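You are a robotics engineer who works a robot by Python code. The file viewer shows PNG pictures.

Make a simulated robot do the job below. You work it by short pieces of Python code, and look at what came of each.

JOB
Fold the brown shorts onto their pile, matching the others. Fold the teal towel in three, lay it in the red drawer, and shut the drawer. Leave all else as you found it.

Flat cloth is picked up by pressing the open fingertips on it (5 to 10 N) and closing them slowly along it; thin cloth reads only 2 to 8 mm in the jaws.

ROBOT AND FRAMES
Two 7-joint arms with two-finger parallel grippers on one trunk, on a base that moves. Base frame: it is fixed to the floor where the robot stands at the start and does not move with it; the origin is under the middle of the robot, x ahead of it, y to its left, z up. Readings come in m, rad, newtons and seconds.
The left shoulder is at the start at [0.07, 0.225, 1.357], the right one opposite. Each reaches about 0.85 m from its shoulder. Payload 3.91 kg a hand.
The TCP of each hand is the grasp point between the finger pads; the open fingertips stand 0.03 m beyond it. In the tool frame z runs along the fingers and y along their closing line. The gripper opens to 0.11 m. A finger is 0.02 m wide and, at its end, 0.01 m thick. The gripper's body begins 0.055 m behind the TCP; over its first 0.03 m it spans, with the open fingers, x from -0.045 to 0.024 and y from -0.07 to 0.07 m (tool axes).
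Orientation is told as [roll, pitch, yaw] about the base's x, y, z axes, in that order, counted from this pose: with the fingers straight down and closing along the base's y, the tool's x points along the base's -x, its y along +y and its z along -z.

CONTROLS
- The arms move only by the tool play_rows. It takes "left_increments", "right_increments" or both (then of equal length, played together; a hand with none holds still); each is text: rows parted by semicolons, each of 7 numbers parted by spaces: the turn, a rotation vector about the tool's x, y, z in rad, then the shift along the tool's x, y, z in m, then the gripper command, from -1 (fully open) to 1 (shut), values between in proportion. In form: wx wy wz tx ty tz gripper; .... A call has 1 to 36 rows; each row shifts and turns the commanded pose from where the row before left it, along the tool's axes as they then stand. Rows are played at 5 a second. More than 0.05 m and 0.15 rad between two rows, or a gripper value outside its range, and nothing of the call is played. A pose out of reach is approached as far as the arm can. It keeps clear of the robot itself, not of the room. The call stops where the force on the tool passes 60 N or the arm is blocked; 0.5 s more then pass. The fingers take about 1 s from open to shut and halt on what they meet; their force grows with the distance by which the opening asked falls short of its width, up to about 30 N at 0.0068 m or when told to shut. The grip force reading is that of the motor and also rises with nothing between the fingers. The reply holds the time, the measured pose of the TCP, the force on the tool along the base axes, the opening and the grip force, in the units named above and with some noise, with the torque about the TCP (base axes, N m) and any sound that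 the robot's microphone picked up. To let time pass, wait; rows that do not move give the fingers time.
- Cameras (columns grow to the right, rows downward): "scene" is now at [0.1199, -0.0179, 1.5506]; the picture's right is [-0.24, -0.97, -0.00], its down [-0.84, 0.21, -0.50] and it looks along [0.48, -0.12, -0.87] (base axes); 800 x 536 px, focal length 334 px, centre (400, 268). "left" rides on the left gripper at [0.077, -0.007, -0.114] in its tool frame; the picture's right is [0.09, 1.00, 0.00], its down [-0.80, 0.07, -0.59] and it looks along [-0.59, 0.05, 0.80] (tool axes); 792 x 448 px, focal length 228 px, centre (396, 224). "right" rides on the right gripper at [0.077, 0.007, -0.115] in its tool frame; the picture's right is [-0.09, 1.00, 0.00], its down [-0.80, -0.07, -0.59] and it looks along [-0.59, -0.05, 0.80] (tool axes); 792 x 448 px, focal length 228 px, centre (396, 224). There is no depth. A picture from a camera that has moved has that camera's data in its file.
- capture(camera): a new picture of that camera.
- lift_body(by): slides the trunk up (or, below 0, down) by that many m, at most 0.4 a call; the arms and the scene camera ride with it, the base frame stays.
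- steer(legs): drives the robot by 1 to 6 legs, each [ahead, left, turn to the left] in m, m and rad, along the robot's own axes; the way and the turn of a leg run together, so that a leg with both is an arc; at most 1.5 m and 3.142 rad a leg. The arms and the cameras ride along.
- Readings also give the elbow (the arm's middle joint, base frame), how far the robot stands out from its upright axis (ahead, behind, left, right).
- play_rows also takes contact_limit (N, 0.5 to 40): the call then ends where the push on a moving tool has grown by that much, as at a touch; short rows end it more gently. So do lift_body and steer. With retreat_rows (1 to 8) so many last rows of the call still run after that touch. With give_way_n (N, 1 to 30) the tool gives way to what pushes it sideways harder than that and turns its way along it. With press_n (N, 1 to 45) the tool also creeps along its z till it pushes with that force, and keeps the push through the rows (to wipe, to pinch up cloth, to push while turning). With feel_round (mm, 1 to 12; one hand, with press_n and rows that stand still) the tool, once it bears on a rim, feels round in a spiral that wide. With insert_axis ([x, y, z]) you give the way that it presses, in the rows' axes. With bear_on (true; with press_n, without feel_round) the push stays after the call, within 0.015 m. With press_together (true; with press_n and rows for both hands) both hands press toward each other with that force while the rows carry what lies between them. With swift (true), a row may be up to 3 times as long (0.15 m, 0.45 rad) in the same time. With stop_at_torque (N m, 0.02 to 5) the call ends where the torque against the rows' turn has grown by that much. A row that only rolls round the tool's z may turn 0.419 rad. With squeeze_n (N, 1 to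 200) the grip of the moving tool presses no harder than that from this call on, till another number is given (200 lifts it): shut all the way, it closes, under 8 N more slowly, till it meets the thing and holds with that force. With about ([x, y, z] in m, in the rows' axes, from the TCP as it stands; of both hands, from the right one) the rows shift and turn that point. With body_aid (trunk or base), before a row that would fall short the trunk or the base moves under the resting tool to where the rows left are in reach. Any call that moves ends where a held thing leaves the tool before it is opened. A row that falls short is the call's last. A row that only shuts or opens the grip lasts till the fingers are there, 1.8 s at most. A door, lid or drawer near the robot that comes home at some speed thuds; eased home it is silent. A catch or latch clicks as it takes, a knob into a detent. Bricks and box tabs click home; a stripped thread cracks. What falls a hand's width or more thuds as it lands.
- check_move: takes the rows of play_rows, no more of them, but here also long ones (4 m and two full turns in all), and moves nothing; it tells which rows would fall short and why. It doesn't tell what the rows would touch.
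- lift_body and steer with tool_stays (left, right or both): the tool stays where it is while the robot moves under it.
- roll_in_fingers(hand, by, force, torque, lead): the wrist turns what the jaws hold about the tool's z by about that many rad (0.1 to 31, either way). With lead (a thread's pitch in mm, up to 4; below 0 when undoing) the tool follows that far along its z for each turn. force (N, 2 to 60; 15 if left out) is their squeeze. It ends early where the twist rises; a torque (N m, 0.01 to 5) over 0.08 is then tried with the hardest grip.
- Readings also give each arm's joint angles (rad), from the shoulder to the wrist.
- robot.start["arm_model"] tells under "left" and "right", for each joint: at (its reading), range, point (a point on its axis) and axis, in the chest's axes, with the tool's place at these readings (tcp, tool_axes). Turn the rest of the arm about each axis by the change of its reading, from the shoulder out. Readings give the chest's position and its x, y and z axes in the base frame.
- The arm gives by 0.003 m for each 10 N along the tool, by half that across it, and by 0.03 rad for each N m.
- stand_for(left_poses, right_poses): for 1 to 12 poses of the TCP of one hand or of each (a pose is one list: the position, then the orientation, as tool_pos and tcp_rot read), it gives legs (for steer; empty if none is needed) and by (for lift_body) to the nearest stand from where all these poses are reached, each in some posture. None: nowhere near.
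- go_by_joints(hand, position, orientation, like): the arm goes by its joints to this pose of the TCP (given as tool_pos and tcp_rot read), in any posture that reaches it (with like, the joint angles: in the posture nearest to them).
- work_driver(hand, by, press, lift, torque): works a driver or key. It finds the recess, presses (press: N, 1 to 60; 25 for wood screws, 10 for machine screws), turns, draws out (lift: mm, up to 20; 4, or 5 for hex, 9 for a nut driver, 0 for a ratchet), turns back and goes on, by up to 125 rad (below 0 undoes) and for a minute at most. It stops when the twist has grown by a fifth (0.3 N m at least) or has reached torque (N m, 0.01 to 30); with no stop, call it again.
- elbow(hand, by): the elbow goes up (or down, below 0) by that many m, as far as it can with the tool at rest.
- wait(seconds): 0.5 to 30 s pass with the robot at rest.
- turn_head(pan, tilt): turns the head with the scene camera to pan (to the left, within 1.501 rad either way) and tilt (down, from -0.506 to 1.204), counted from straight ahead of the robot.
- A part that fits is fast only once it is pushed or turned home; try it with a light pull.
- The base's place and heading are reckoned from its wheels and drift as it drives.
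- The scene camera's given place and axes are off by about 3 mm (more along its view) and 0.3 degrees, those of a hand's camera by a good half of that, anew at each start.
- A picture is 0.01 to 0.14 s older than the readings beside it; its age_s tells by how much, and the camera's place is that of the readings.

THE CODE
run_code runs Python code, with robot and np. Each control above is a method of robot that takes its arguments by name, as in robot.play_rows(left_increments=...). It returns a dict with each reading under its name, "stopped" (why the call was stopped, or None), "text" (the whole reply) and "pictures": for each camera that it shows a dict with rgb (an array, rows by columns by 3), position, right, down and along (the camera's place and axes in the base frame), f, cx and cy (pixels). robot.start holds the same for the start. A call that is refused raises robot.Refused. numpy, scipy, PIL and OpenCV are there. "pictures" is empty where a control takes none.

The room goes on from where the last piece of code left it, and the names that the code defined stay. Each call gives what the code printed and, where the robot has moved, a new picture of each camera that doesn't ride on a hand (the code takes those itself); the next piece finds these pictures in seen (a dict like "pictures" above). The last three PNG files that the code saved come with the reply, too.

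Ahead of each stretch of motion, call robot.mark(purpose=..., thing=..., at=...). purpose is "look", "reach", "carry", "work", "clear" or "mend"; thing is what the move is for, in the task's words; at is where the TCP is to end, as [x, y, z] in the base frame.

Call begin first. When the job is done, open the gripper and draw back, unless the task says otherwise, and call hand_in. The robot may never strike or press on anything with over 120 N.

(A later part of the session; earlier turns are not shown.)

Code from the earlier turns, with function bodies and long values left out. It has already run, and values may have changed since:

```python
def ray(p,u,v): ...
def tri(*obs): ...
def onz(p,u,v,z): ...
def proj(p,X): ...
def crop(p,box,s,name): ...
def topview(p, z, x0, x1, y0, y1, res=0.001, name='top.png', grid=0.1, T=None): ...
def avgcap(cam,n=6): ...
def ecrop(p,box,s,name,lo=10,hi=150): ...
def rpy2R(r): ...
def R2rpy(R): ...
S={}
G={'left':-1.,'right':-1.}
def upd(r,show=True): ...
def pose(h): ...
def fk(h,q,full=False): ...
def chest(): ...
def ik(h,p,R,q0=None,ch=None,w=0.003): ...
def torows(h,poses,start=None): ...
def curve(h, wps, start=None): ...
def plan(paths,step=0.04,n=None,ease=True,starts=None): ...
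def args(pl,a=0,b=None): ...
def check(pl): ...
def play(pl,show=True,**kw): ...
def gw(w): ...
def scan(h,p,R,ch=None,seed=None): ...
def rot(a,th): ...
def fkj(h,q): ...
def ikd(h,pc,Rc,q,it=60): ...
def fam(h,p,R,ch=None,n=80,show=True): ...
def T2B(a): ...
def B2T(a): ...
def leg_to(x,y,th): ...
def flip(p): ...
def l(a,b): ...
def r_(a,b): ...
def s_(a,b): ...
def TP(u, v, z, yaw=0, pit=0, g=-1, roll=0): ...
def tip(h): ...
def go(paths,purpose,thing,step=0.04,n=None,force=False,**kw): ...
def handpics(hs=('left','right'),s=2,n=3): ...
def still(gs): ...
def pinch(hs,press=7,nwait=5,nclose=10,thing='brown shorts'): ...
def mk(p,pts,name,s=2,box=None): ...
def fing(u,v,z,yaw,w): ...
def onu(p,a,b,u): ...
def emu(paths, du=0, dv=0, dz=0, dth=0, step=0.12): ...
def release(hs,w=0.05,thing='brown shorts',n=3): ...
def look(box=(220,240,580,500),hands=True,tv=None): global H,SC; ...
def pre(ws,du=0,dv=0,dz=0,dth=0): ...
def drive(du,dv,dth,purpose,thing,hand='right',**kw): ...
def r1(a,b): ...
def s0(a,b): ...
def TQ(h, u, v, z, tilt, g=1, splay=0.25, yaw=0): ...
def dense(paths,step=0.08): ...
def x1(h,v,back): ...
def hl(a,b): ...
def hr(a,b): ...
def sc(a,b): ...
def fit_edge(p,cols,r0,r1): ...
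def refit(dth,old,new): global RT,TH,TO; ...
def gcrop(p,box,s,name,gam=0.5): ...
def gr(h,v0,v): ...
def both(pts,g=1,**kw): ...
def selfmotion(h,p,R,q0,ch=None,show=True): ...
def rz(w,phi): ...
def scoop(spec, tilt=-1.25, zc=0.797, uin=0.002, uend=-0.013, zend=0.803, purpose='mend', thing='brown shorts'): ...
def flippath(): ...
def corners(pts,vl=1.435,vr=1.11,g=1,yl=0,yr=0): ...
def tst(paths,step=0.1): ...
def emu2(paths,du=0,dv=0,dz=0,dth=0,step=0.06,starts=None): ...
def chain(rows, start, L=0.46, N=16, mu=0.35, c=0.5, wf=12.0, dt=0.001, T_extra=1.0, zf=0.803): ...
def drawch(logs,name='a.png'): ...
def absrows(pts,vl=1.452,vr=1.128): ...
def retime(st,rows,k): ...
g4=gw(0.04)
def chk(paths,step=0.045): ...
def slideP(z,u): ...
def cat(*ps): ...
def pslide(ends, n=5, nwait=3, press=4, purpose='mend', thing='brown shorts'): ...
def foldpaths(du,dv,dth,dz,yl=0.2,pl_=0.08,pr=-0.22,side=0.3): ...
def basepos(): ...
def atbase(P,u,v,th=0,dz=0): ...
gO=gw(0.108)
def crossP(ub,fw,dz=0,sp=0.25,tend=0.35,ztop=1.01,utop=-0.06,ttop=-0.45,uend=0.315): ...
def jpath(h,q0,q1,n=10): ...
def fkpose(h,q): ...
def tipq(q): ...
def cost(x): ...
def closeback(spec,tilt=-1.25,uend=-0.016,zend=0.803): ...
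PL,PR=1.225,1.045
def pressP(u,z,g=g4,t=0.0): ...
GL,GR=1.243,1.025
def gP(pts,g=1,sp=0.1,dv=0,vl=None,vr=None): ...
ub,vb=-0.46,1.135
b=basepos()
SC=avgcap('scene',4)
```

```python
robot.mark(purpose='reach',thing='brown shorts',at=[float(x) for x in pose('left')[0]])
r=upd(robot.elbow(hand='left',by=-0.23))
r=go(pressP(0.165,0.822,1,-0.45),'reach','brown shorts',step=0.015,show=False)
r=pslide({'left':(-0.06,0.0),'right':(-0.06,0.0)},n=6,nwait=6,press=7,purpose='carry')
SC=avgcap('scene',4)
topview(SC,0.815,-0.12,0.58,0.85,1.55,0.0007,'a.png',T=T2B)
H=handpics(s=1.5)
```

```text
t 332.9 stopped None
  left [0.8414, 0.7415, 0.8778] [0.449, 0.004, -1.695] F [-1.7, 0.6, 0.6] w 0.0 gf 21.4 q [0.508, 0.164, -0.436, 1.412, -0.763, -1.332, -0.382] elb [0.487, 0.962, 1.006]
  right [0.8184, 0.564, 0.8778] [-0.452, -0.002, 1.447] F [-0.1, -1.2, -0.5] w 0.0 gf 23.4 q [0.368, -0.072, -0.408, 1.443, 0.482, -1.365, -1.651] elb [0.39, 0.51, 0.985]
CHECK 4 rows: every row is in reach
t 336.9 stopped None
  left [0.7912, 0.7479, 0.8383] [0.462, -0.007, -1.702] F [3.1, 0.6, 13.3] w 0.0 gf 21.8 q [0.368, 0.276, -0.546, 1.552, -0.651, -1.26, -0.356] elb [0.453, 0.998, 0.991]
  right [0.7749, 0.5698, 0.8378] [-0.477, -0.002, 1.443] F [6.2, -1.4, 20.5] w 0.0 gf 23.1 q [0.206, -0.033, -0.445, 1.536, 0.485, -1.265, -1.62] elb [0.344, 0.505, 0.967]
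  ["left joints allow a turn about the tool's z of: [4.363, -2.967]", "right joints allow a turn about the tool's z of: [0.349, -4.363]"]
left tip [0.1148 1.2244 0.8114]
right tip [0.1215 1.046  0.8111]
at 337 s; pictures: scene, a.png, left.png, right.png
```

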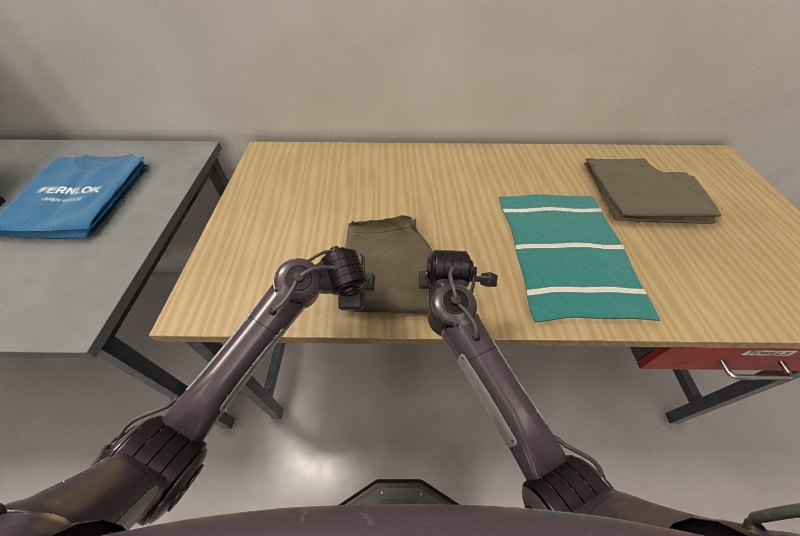

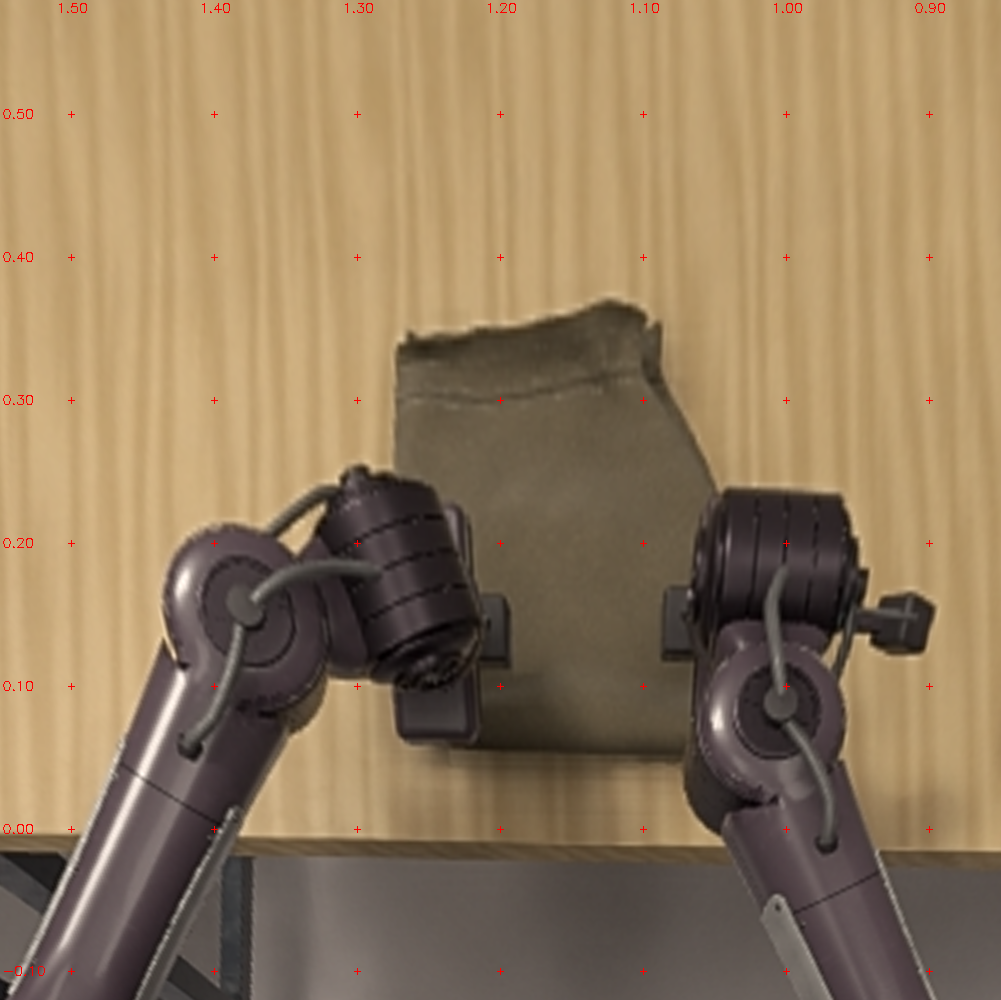

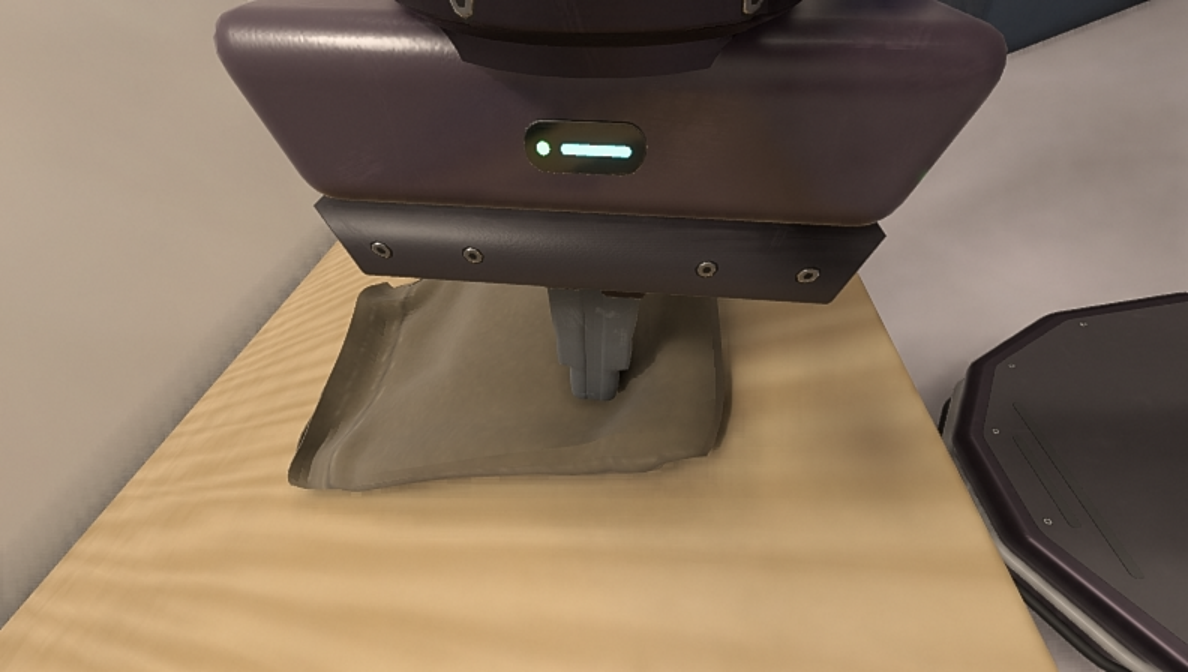

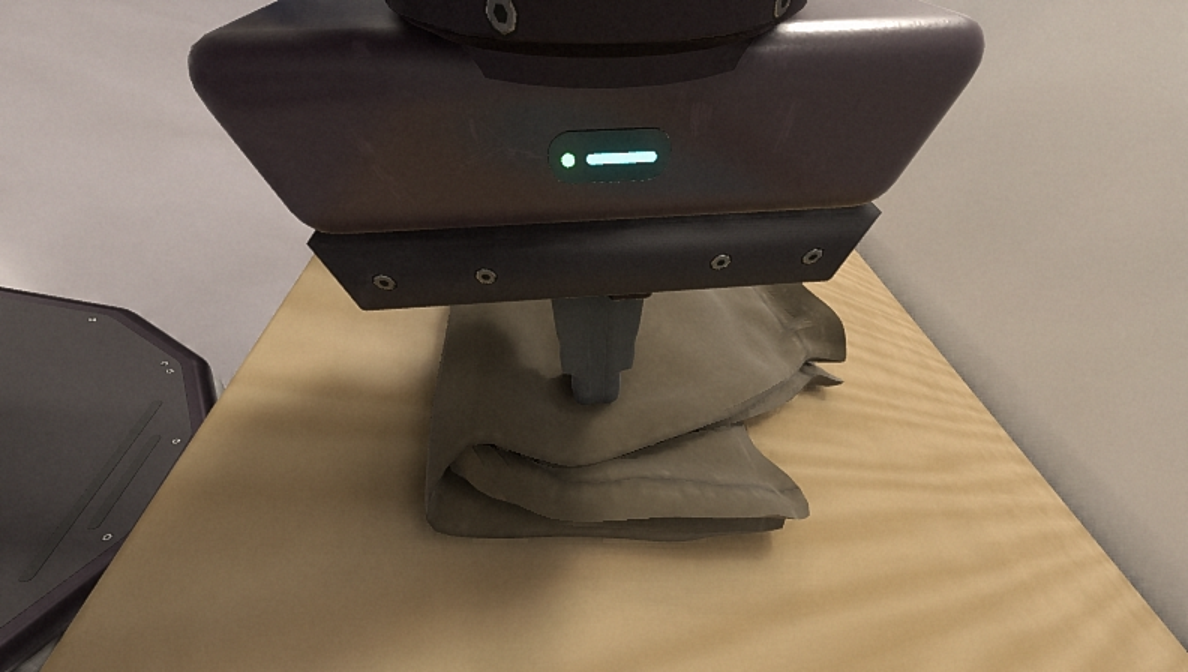

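```python
r=pslide({'left':(-0.101,0.0),'right':(-0.104,0.0)},n=9,nwait=1,press=5,purpose='carry')
SC=avgcap('scene',4)
topview(SC,0.815,-0.12,0.58,0.85,1.55,0.0007,'a.png',T=T2B)
H=handpics(s=1.5)
```

```text
t 339.4 stopped None
  left [0.6953, 0.7588, 0.8376] [0.475, -0.01, -1.696] F [3.6, -0.8, 22.6] w 0.0 gf 21.7 q [0.152, 0.426, -0.621, 1.883, -0.6, -1.326, -0.246] elb [0.396, 1.048, 0.984]
  right [0.6747, 0.5825, 0.8374] [-0.482, -0.003, 1.442] F [9.0, -2.1, 23.8] w 0.0 gf 23.5 q [-0.007, 0.183, -0.654, 1.864, 0.642, -1.314, -1.541] elb [0.271, 0.453, 0.959]
  ["left joints allow a turn about the tool's z of: [4.538, -3.665]", "right joints allow a turn about the tool's z of: [1.047, -4.538]"]
left tip [0.0186 1.2231 0.8109]
right tip [0.0206 1.046  0.8108]
at 339 s; pictures: scene, a.png, left.png, right.png
```

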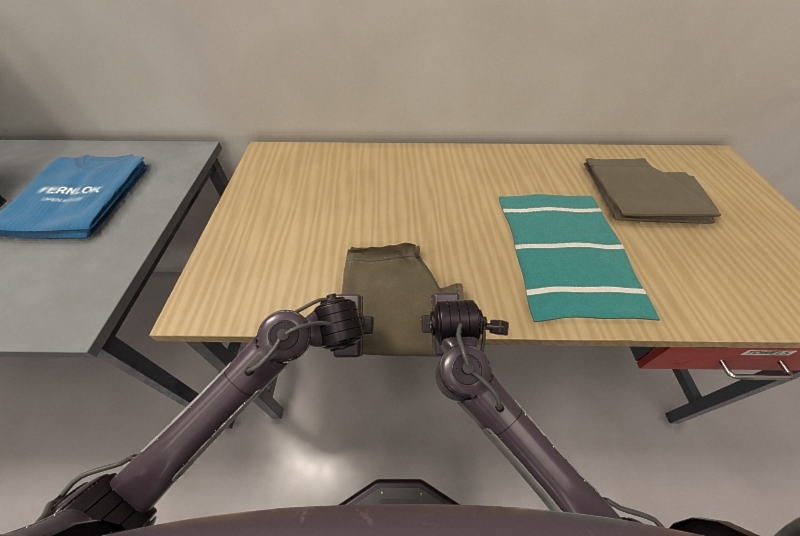

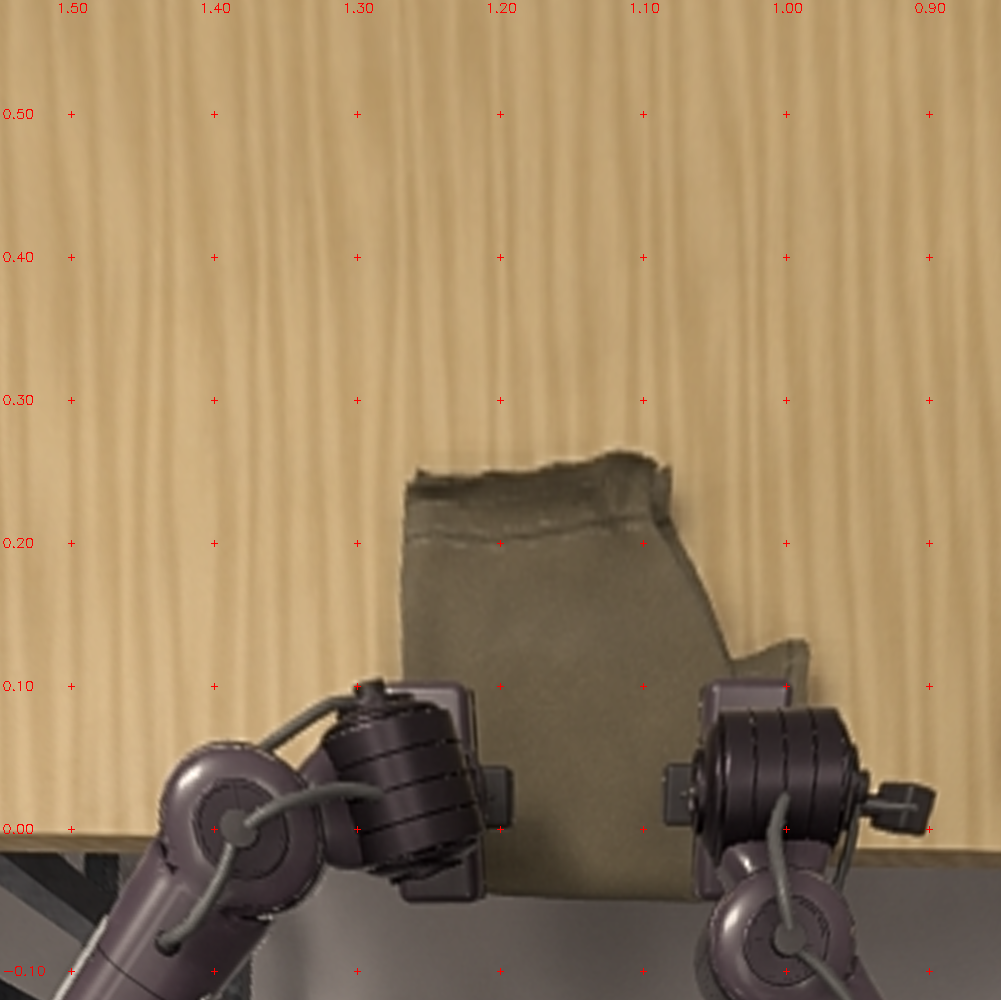

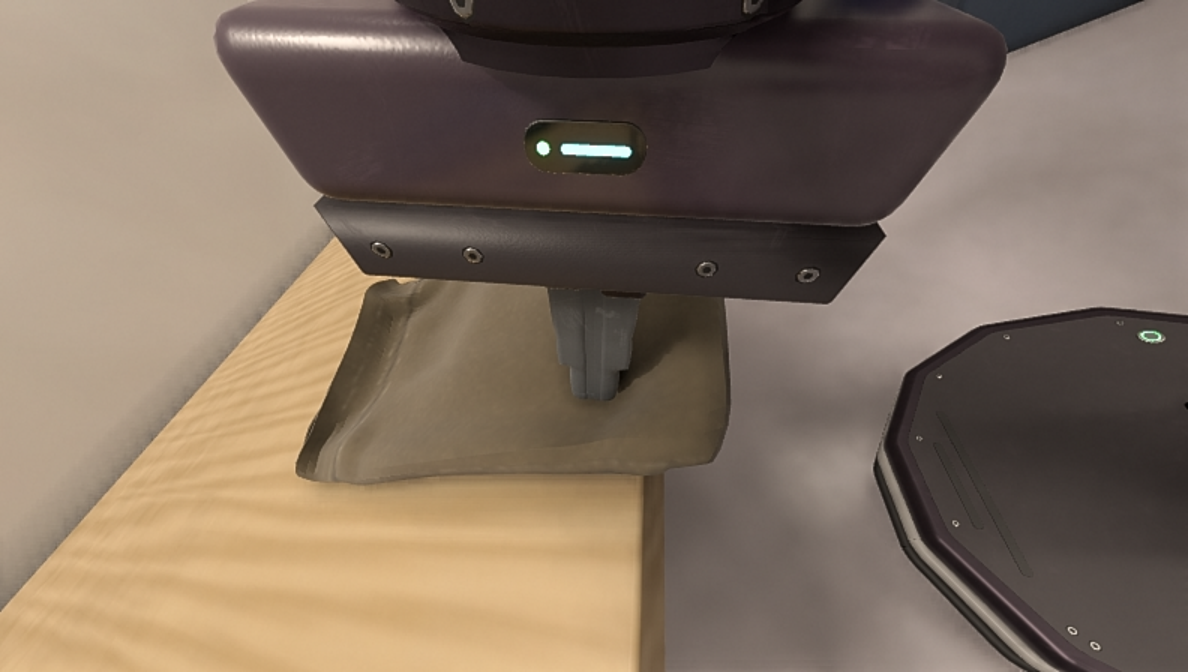

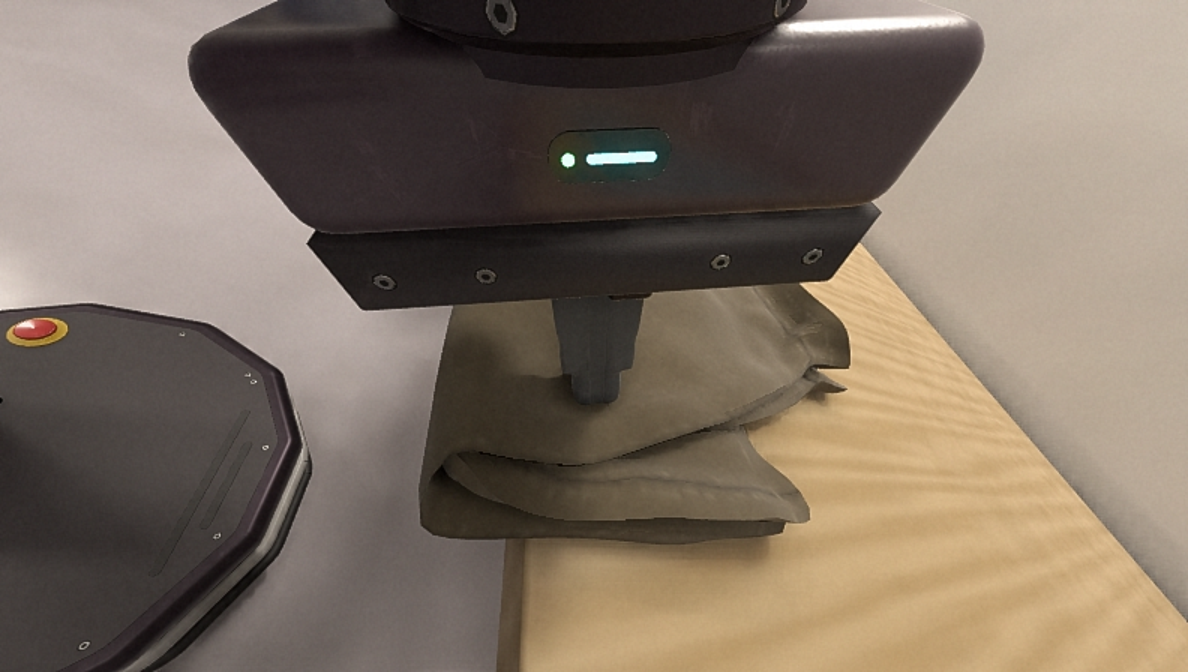

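```python
topview(SC,0.82,0.25,0.75,0.15,0.65,0.0006,'a.png',0.05,T=T2B)
E=fit_edge(SC,[170,210,240,520,560,600,630],328,352);print(E.round(4))
GL,GR=1.238,1.025
A={'left':[TQ('left',0.015,1.225,0.845,-0.45,0.8,splay=0.0),TQ('left',-0.05,1.232,0.875,-0.8,gw(0.06),splay=0.05),TQ('left',-0.095,GL,0.83,-1.2,gO,splay=0.1),TQ('left',-0.08,GL,0.805,-1.25,gO,splay=0.1)],
   'right':[TQ('right',0.017,1.045,0.845,-0.45,0.8,splay=0.0),TQ('right',-0.05,1.035,0.875,-0.8,gw(0.06),splay=0.05),TQ('right',-0.095,GR,0.83,-1.2,gO,splay=0.1),TQ('right',-0.08,GR,0.805,-1.25,gO,splay=0.1)]}
B=gP([(0.0,0.805,-1.25),(0.05,1.0,-1.1),(0.1,1.13,-1.1)],g=gO)
print(chk(cat(A,B)))
```

```text
[[ 0.0052  1.6318  0.8   ]
 [-0.0101  1.5397  0.8   ]
 [ 0.0024  1.4789  0.8   ]
 [-0.0082  0.8716  0.8   ]
 [-0.0108  0.7857  0.8   ]
 [-0.0119  0.6995  0.8   ]
 [-0.0122  0.6347  0.8   ]]
(22, 'every row is in reach')
at 339 s; pictures: scene, a.png
```

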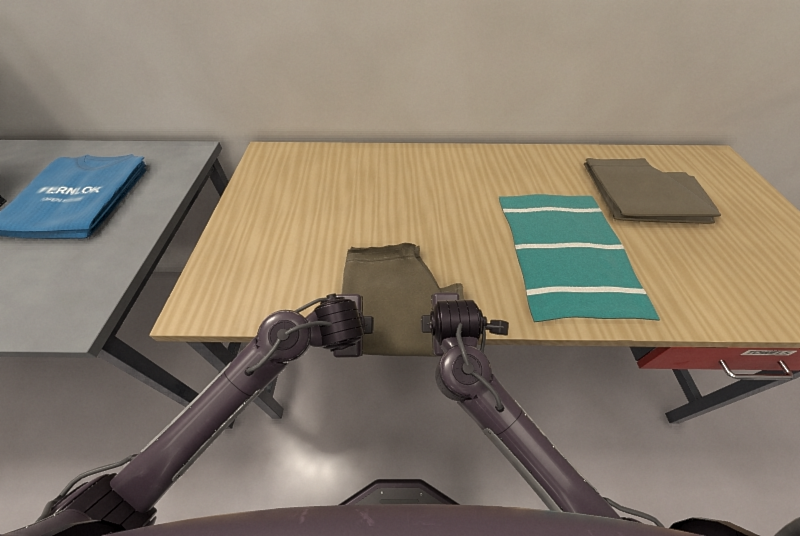

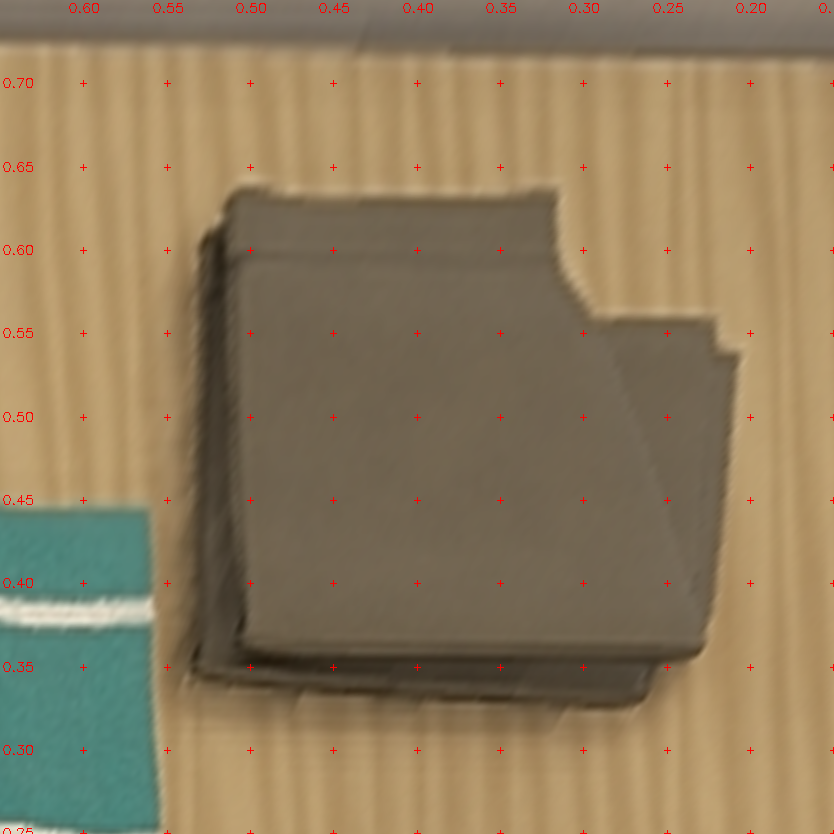

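```python
GL,GR=1.236,1.023
A={h:[TQ(h,0.015,v0,0.845,-0.45,0.8,splay=0.0),TQ(h,-0.045,(v0+v1)/2,0.885,-0.7,gw(0.05),splay=0.05),TQ(h,-0.09,v1,0.85,-0.9,gO,splay=0.1),TQ(h,-0.07,v1,0.815,-0.95,gO,splay=0.1)] for h,v0,v1 in [('left',1.224,GL),('right',1.045,GR)]}
B=gP([(-0.006,0.815,-0.95),(0.05,1.0,-1.0),(0.1,1.13,-1.1)],g=gO)
print(chk(cat(A,B)))
r=go(A,'reach','brown shorts',step=0.03)
SC=avgcap('scene',4)
topview(SC,0.815,-0.12,0.38,0.90,1.40,0.0005,'a.png',0.05,T=T2B)
H=handpics(s=1.5)
```

```text
(18, 'every row is in reach')
CHECK 10 rows: every row is in reach
t 343.4 stopped None
  left [0.597, 0.7883, 0.8231] [0.929, -0.056, -1.785] F [-2.3, 0.4, 1.3] w 0.1079 gf 0.1 q [1.457, 0.136, -2.569, 2.073, -0.946, -1.457, 1.957] elb [0.619, 0.934, 1.205]
  right [0.5667, 0.5688, 0.822] [-0.914, -0.058, 1.524] F [0.5, 0.1, 0.2] w 0.1079 gf 0.1 q [-0.089, 0.761, -1.213, 2.082, 0.937, -0.672, -1.136] elb [0.224, 0.308, 1.026]
  ["left joints allow a turn about the tool's z of: [5.411, -1.047]", "right joints allow a turn about the tool's z of: [4.712, -2.094]"]
at 343 s; pictures: scene, a.png, left.png, right.png
```

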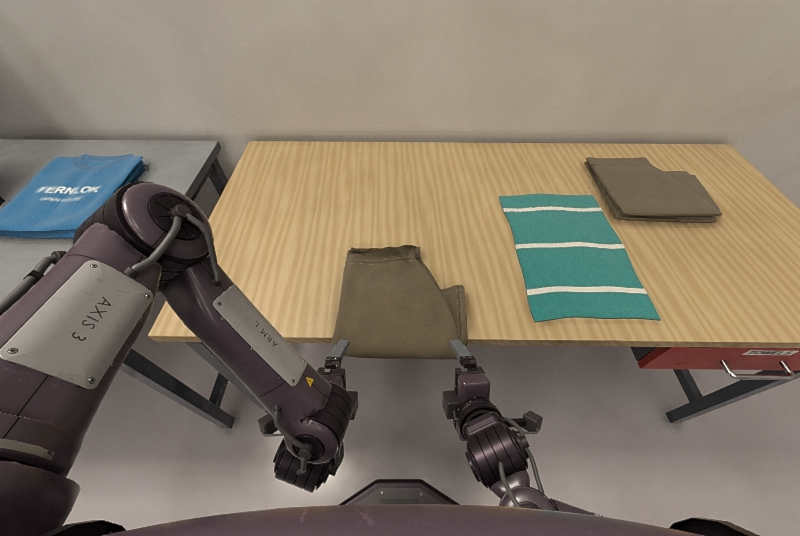

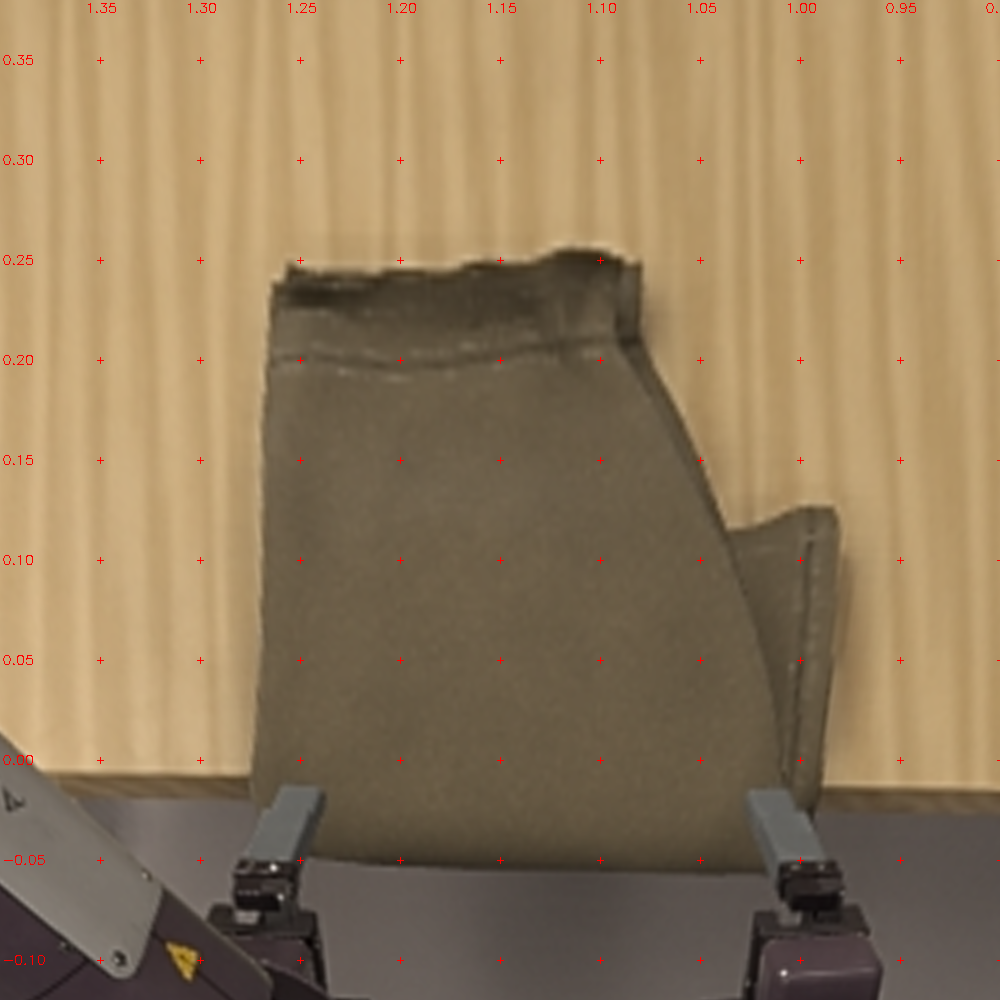

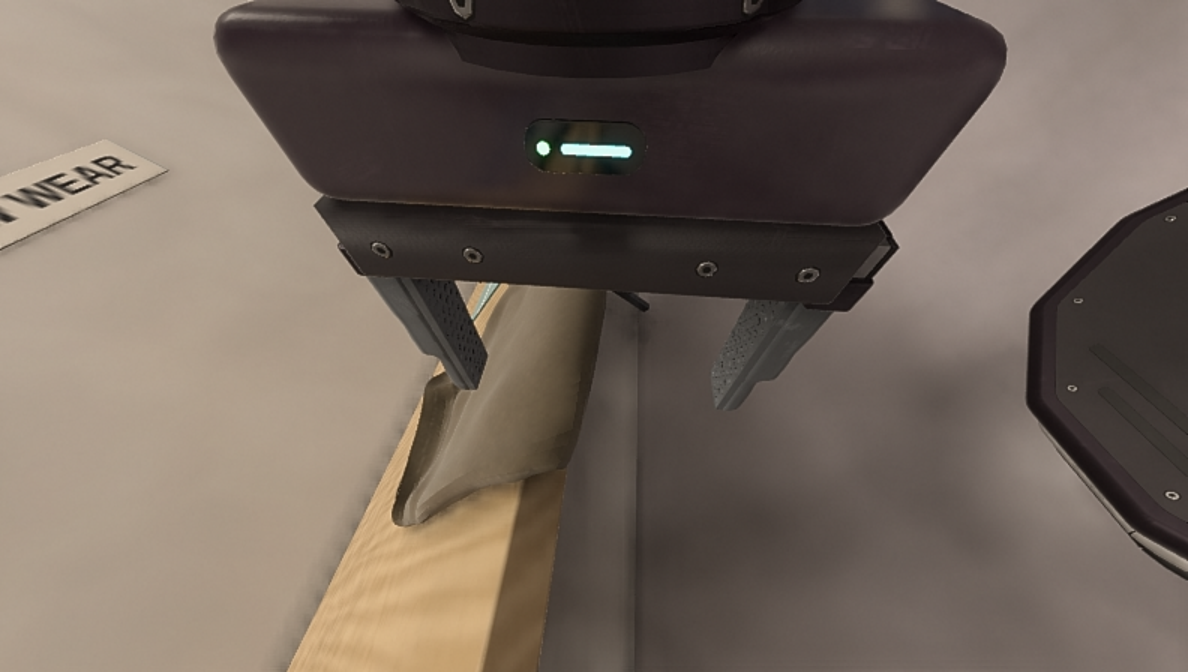

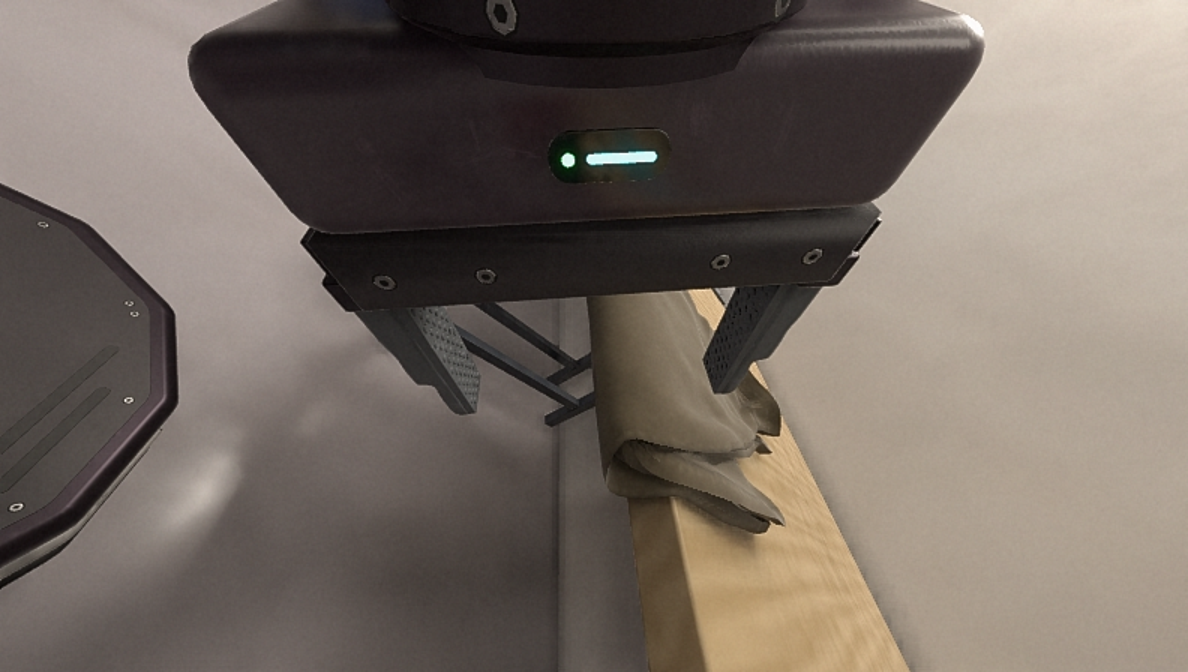

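```python
GL,GR=1.238,1.026
def g2(u,z,t,g=1,dl=0,dr=0,dv=0,sp=0.1): return {'left':[TQ('left',u+dl,GL+dv,z,t,g,splay=sp)],'right':[TQ('right',u+dr,GR+dv,z,t,g,splay=sp)]}
A=g2(-0.006,0.815,-0.95,gO,dr=-0.008)
B=gP([(0.02,0.88,-1.0),(0.10,1.02,-1.1),(0.17,1.13,-1.2)])
Cc=atbase(gP([(0.66,1.10,-1.2),(0.55,0.97,-1.1),(0.40,0.843,-1.05),(0.34,0.85,-1.05)],dv=-0.76),-0.2,0.372)
print(chk(A,step=0.02),chk(cat(A,B,Cc)))
```

```text
(6, 'left hand would fall short: row 2, 3, 4, 5 (row 2: joint 3 at its end (1 is at the shoulder); short by 0.009 m and 0.0 rad; another posture of the arm reaches the last pose; with body_aid the robot looks for a place from which the rows are in reach)') (32, 'left hand would fall short: row 1, 2, 3 (row 1: joint 3 at its end (1 is at the shoulder); short by 0.008 m and 0.0 rad; another posture of the arm reaches the last pose; with body_aid the robot looks for a place from which the rows are in reach)')
at 343 s; pictures: scene
```

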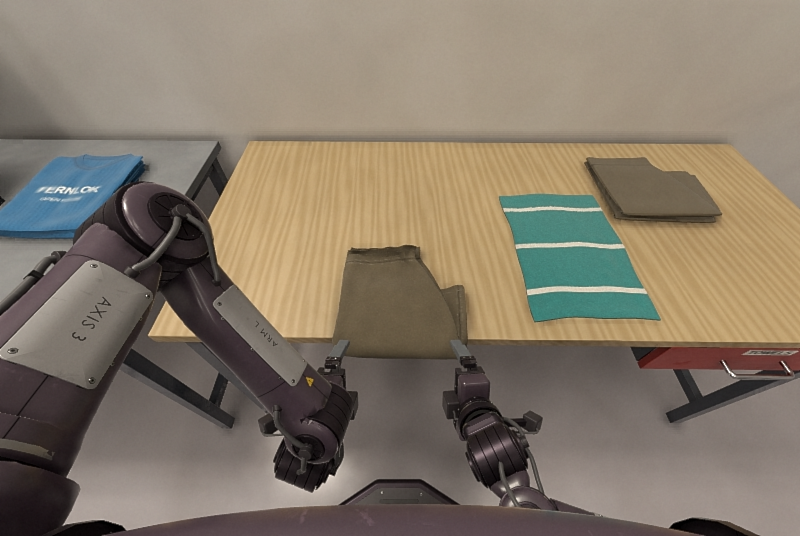

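```python
p_,R_=pose('left');res=selfmotion('left',p_,R_,S['left_joint angles'])
for out in res:
    for q,e in out[::10]+out[-1:]: print(q.round(2),B2T(e).round(2))
    print()
for sp,yw in [(0.0,0),(-0.1,0),(0.0,0.1),(0.1,0.1),(0.2,0),(0.3,0)]:
    print(sp,yw,chk({'left':[TQ('left',-0.05,GL,0.815,-0.95,gO,splay=sp,yaw=yw),TQ('left',-0.006,GL,0.815,-0.95,gO,splay=sp,yaw=yw)]},step=0.02)[1][:140])
```

```text
no ik
Traceback (most recent call last):
  File "code135", line 2, in <module>
    for out in res:
               ^^^
TypeError: 'NoneType' object is not iterable
at 343 s; pictures: none, as the robot has not moved
```

```python
for sp,yw in [(0.0,0),(-0.1,0),(0.0,0.1),(0.1,0.1),(0.2,0),(0.3,0)]:
    print(sp,yw,chk({'left':[TQ('left',-0.05,GL,0.815,-0.95,gO,splay=sp,yaw=yw),TQ('left',-0.006,GL,0.815,-0.95,gO,splay=sp,yaw=yw)]},step=0.02)[1][:140])
print(tip('left'))
for sp in [0.1,0.0,-0.1,-0.2]:
    w=TQ('left',-0.07,GL,0.815,-0.95,gO,splay=sp);print(sp);selfmotion('left',w[0],w[1],np.clip(S['left_joint angles'],-2.5,2.5))
```

```text
0.0 0 every row is in reach
-0.1 0 every row is in reach
0.0 0.1 every row is in reach
0.1 0.1 every row is in reach
0.2 0 left hand would fall short: row 2, 3, 4, 5, 6 (row 2: joint 3 at its end (1 is at the shoulder); short by 0.009 m and 0.035 rad; another pos
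0.3 0 left hand would fall short: row 2, 3, 4, 5, 6, 7, 8 (row 2: joint 3 at its end (1 is at the shoulder); short by 0.004 m and 0.035 rad; anoth
[-0.07245767  1.2371532   0.80516909]
0.1
  end 16 [ 1.35  0.14 -2.46  2.02 -1.44 -1.5   2.35] [0.61 0.94 1.18] max z 1.2
  end 4 [ 1.48  0.18 -2.56  2.09 -0.85 -1.48  1.84] [0.62 0.95 1.21] max z 1.21
0.0
  end 12 [ 1.11  0.4  -2.12  2.   -1.45 -1.63  1.96] [0.58 1.01 1.12] max z 1.15
  end 30 [ 1.43  0.35 -2.56  2.11 -0.15 -1.53  1.06] [0.61 1.   1.2 ] max z 1.2
-0.1
  end 47 [ 1.34  0.36 -2.56  2.07  0.34 -1.62  0.57] [0.61 1.   1.17] max z 1.17
  end 11 [ 0.84  0.5  -1.8   1.96 -1.44 -1.76  1.67] [0.54 1.04 1.07] max z 1.1
-0.2
  end 57 [ 1.27  0.3  -2.56  2.01  0.67 -1.74  0.26] [0.6  0.99 1.15] max z 1.15
  end 13 [ 0.6   0.5  -1.52  1.91 -1.45 -1.9   1.47] [0.49 1.05 1.03] max z 1.06
at 343 s; pictures: scene
```

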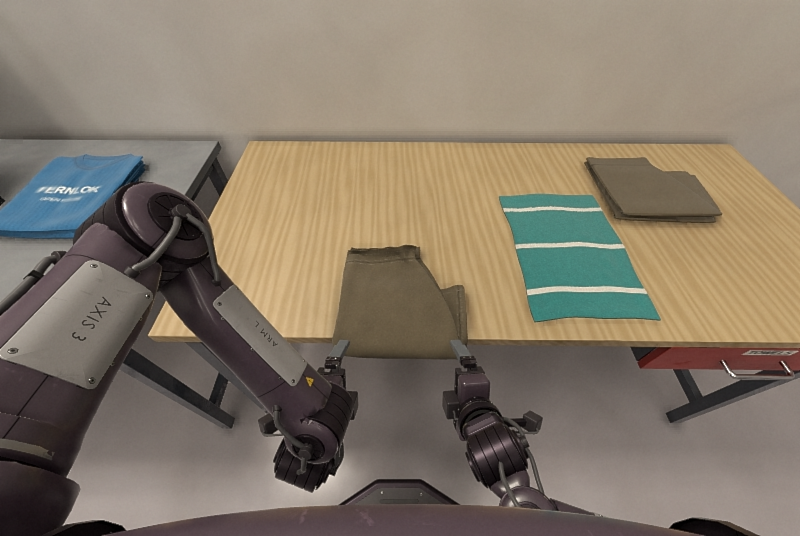

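```python
A=cat(g2(-0.05,0.815,-0.95,gO,dr=-0.004,sp=0.0),g2(-0.006,0.815,-0.95,gO,dr=-0.008,sp=0.0))
B=gP([(0.02,0.88,-1.0),(0.10,1.02,-1.1),(0.17,1.13,-1.2)],sp=0.0)
Cc=atbase(gP([(0.66,1.10,-1.2),(0.55,0.97,-1.1),(0.40,0.843,-1.05),(0.34,0.85,-1.05)],dv=-0.76,sp=0.0),-0.2,0.372)
n_,tx=chk(cat(A,B,Cc));print(tx)
if 'every row' in tx:
    r=go(A,'reach','brown shorts',step=0.02,show=False)
    print(tip('left'),tip('right'))
    gs=list(np.linspace(gO,1,9)[1:])+[1,1,1]
    r=upd(robot.play_rows(left_increments=still(gs),right_increments=still(gs)));G['left']=G['right']=1.
    SC=avgcap('scene',4)
    topview(SC,0.815,-0.12,0.38,0.90,1.40,0.0005,'a.png',0.05,T=T2B)
    H=handpics(s=1.5)
```

```text
every row is in reach
CHECK 6 rows: every row is in reach
[-0.00545154  1.23873656  0.815174  ] [-0.01418794  1.02681285  0.81477395]
t 350.0 stopped None
  left [0.6623, 0.7778, 0.8327] [0.951, 0.002, -1.696] F [-2.2, 0.7, 2.4] w 0.0128 gf 29.9 q [1.51, 0.166, -2.485, 1.95, -0.953, -1.302, 1.866] elb [0.622, 0.941, 1.224]
  right [0.6272, 0.5693, 0.8324] [-0.951, -0.002, 1.443] F [-1.1, 0.2, -1.2] w 0.009 gf 24.3 q [0.01, 0.597, -1.15, 1.96, 0.979, -0.757, -1.241] elb [0.253, 0.344, 0.999]
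  ["left joints allow a turn about the tool's z of: [5.061, -4.712]", "right joints allow a turn about the tool's z of: [3.665, -2.967]"]
at 350 s; pictures: scene, a.png, left.png, right.png
```

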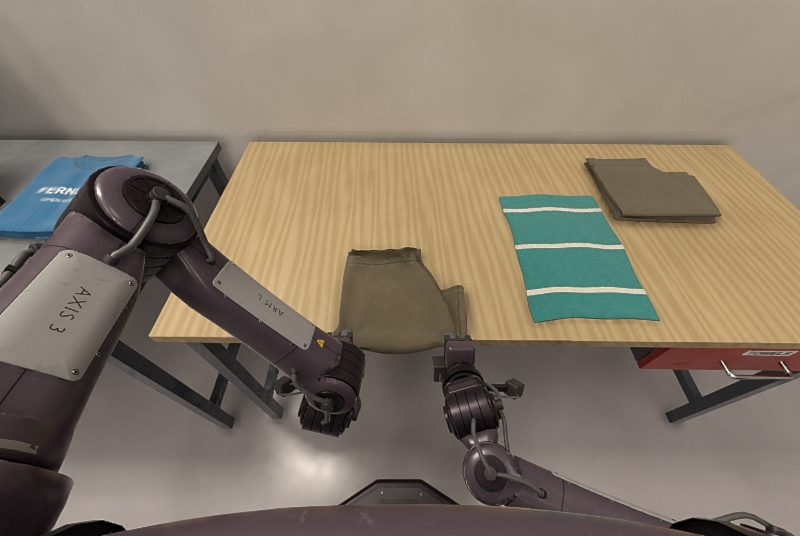

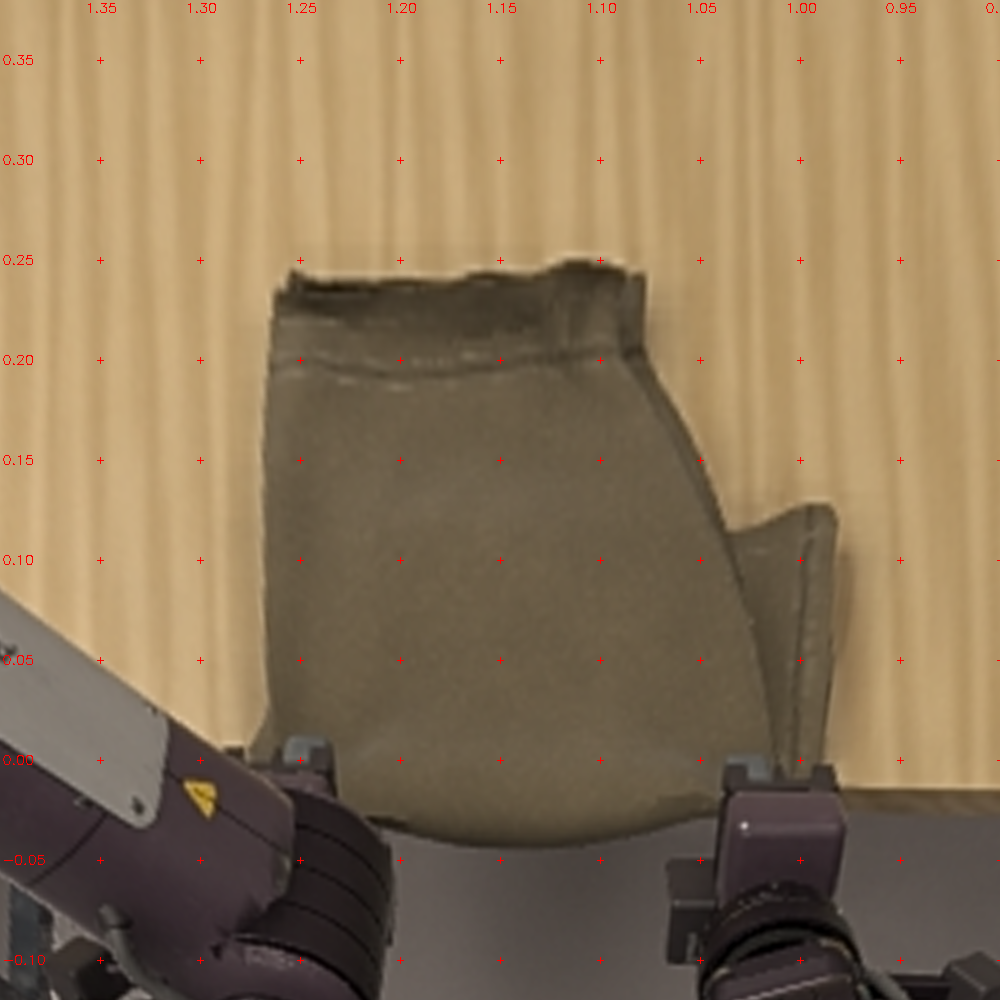

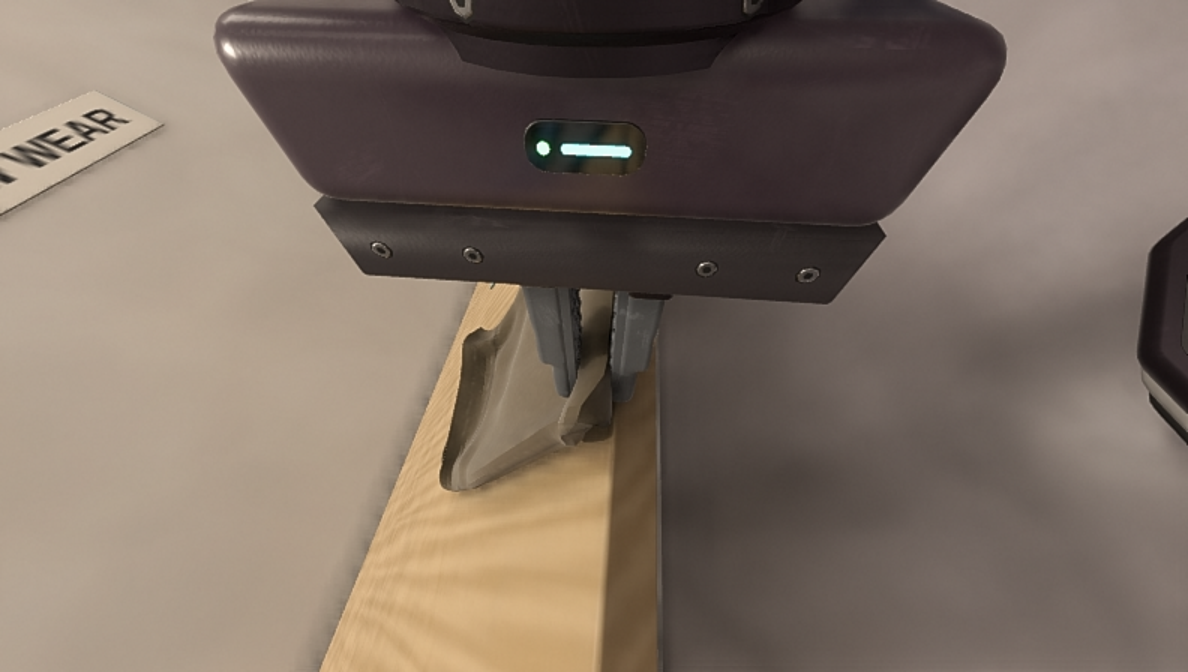

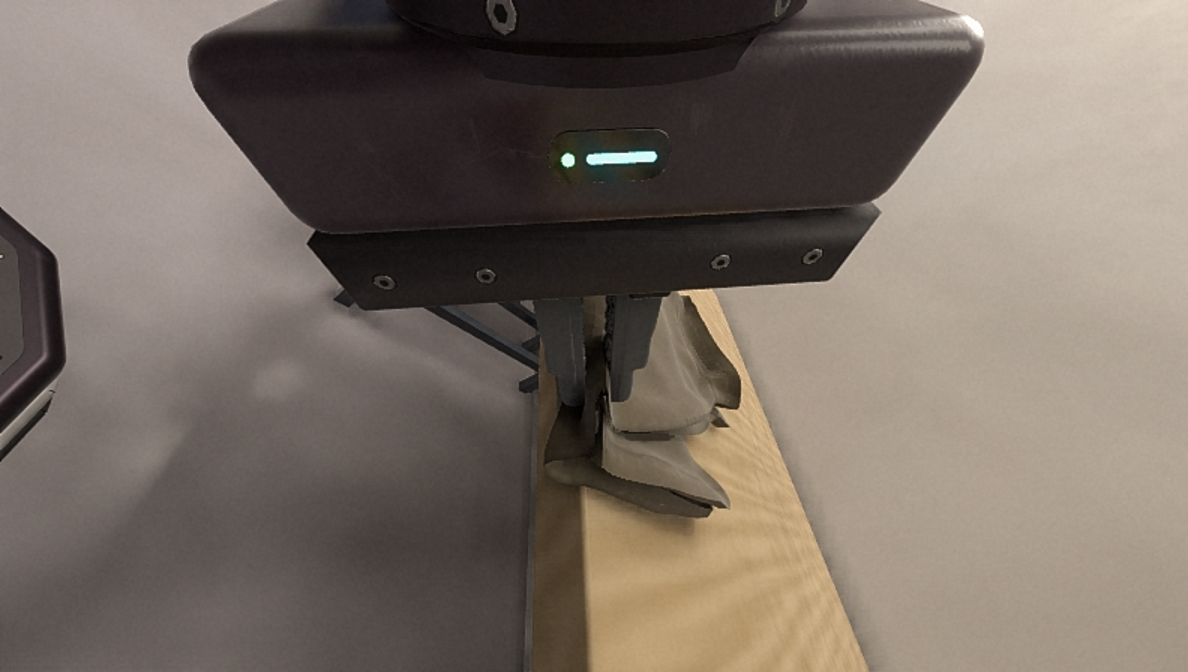

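```python
HL=flip(avgcap('left',6));HR=flip(avgcap('right',6))
ecrop(HL,(320,190,460,330),7,'a.png',10,170);ecrop(HR,(340,200,500,360),7,'b.png',10,170)
ecrop(SC,(325,305,485,375),8,'c.png',10,170)
```

```text
at 350 s; pictures: a.png, b.png, c.png
```

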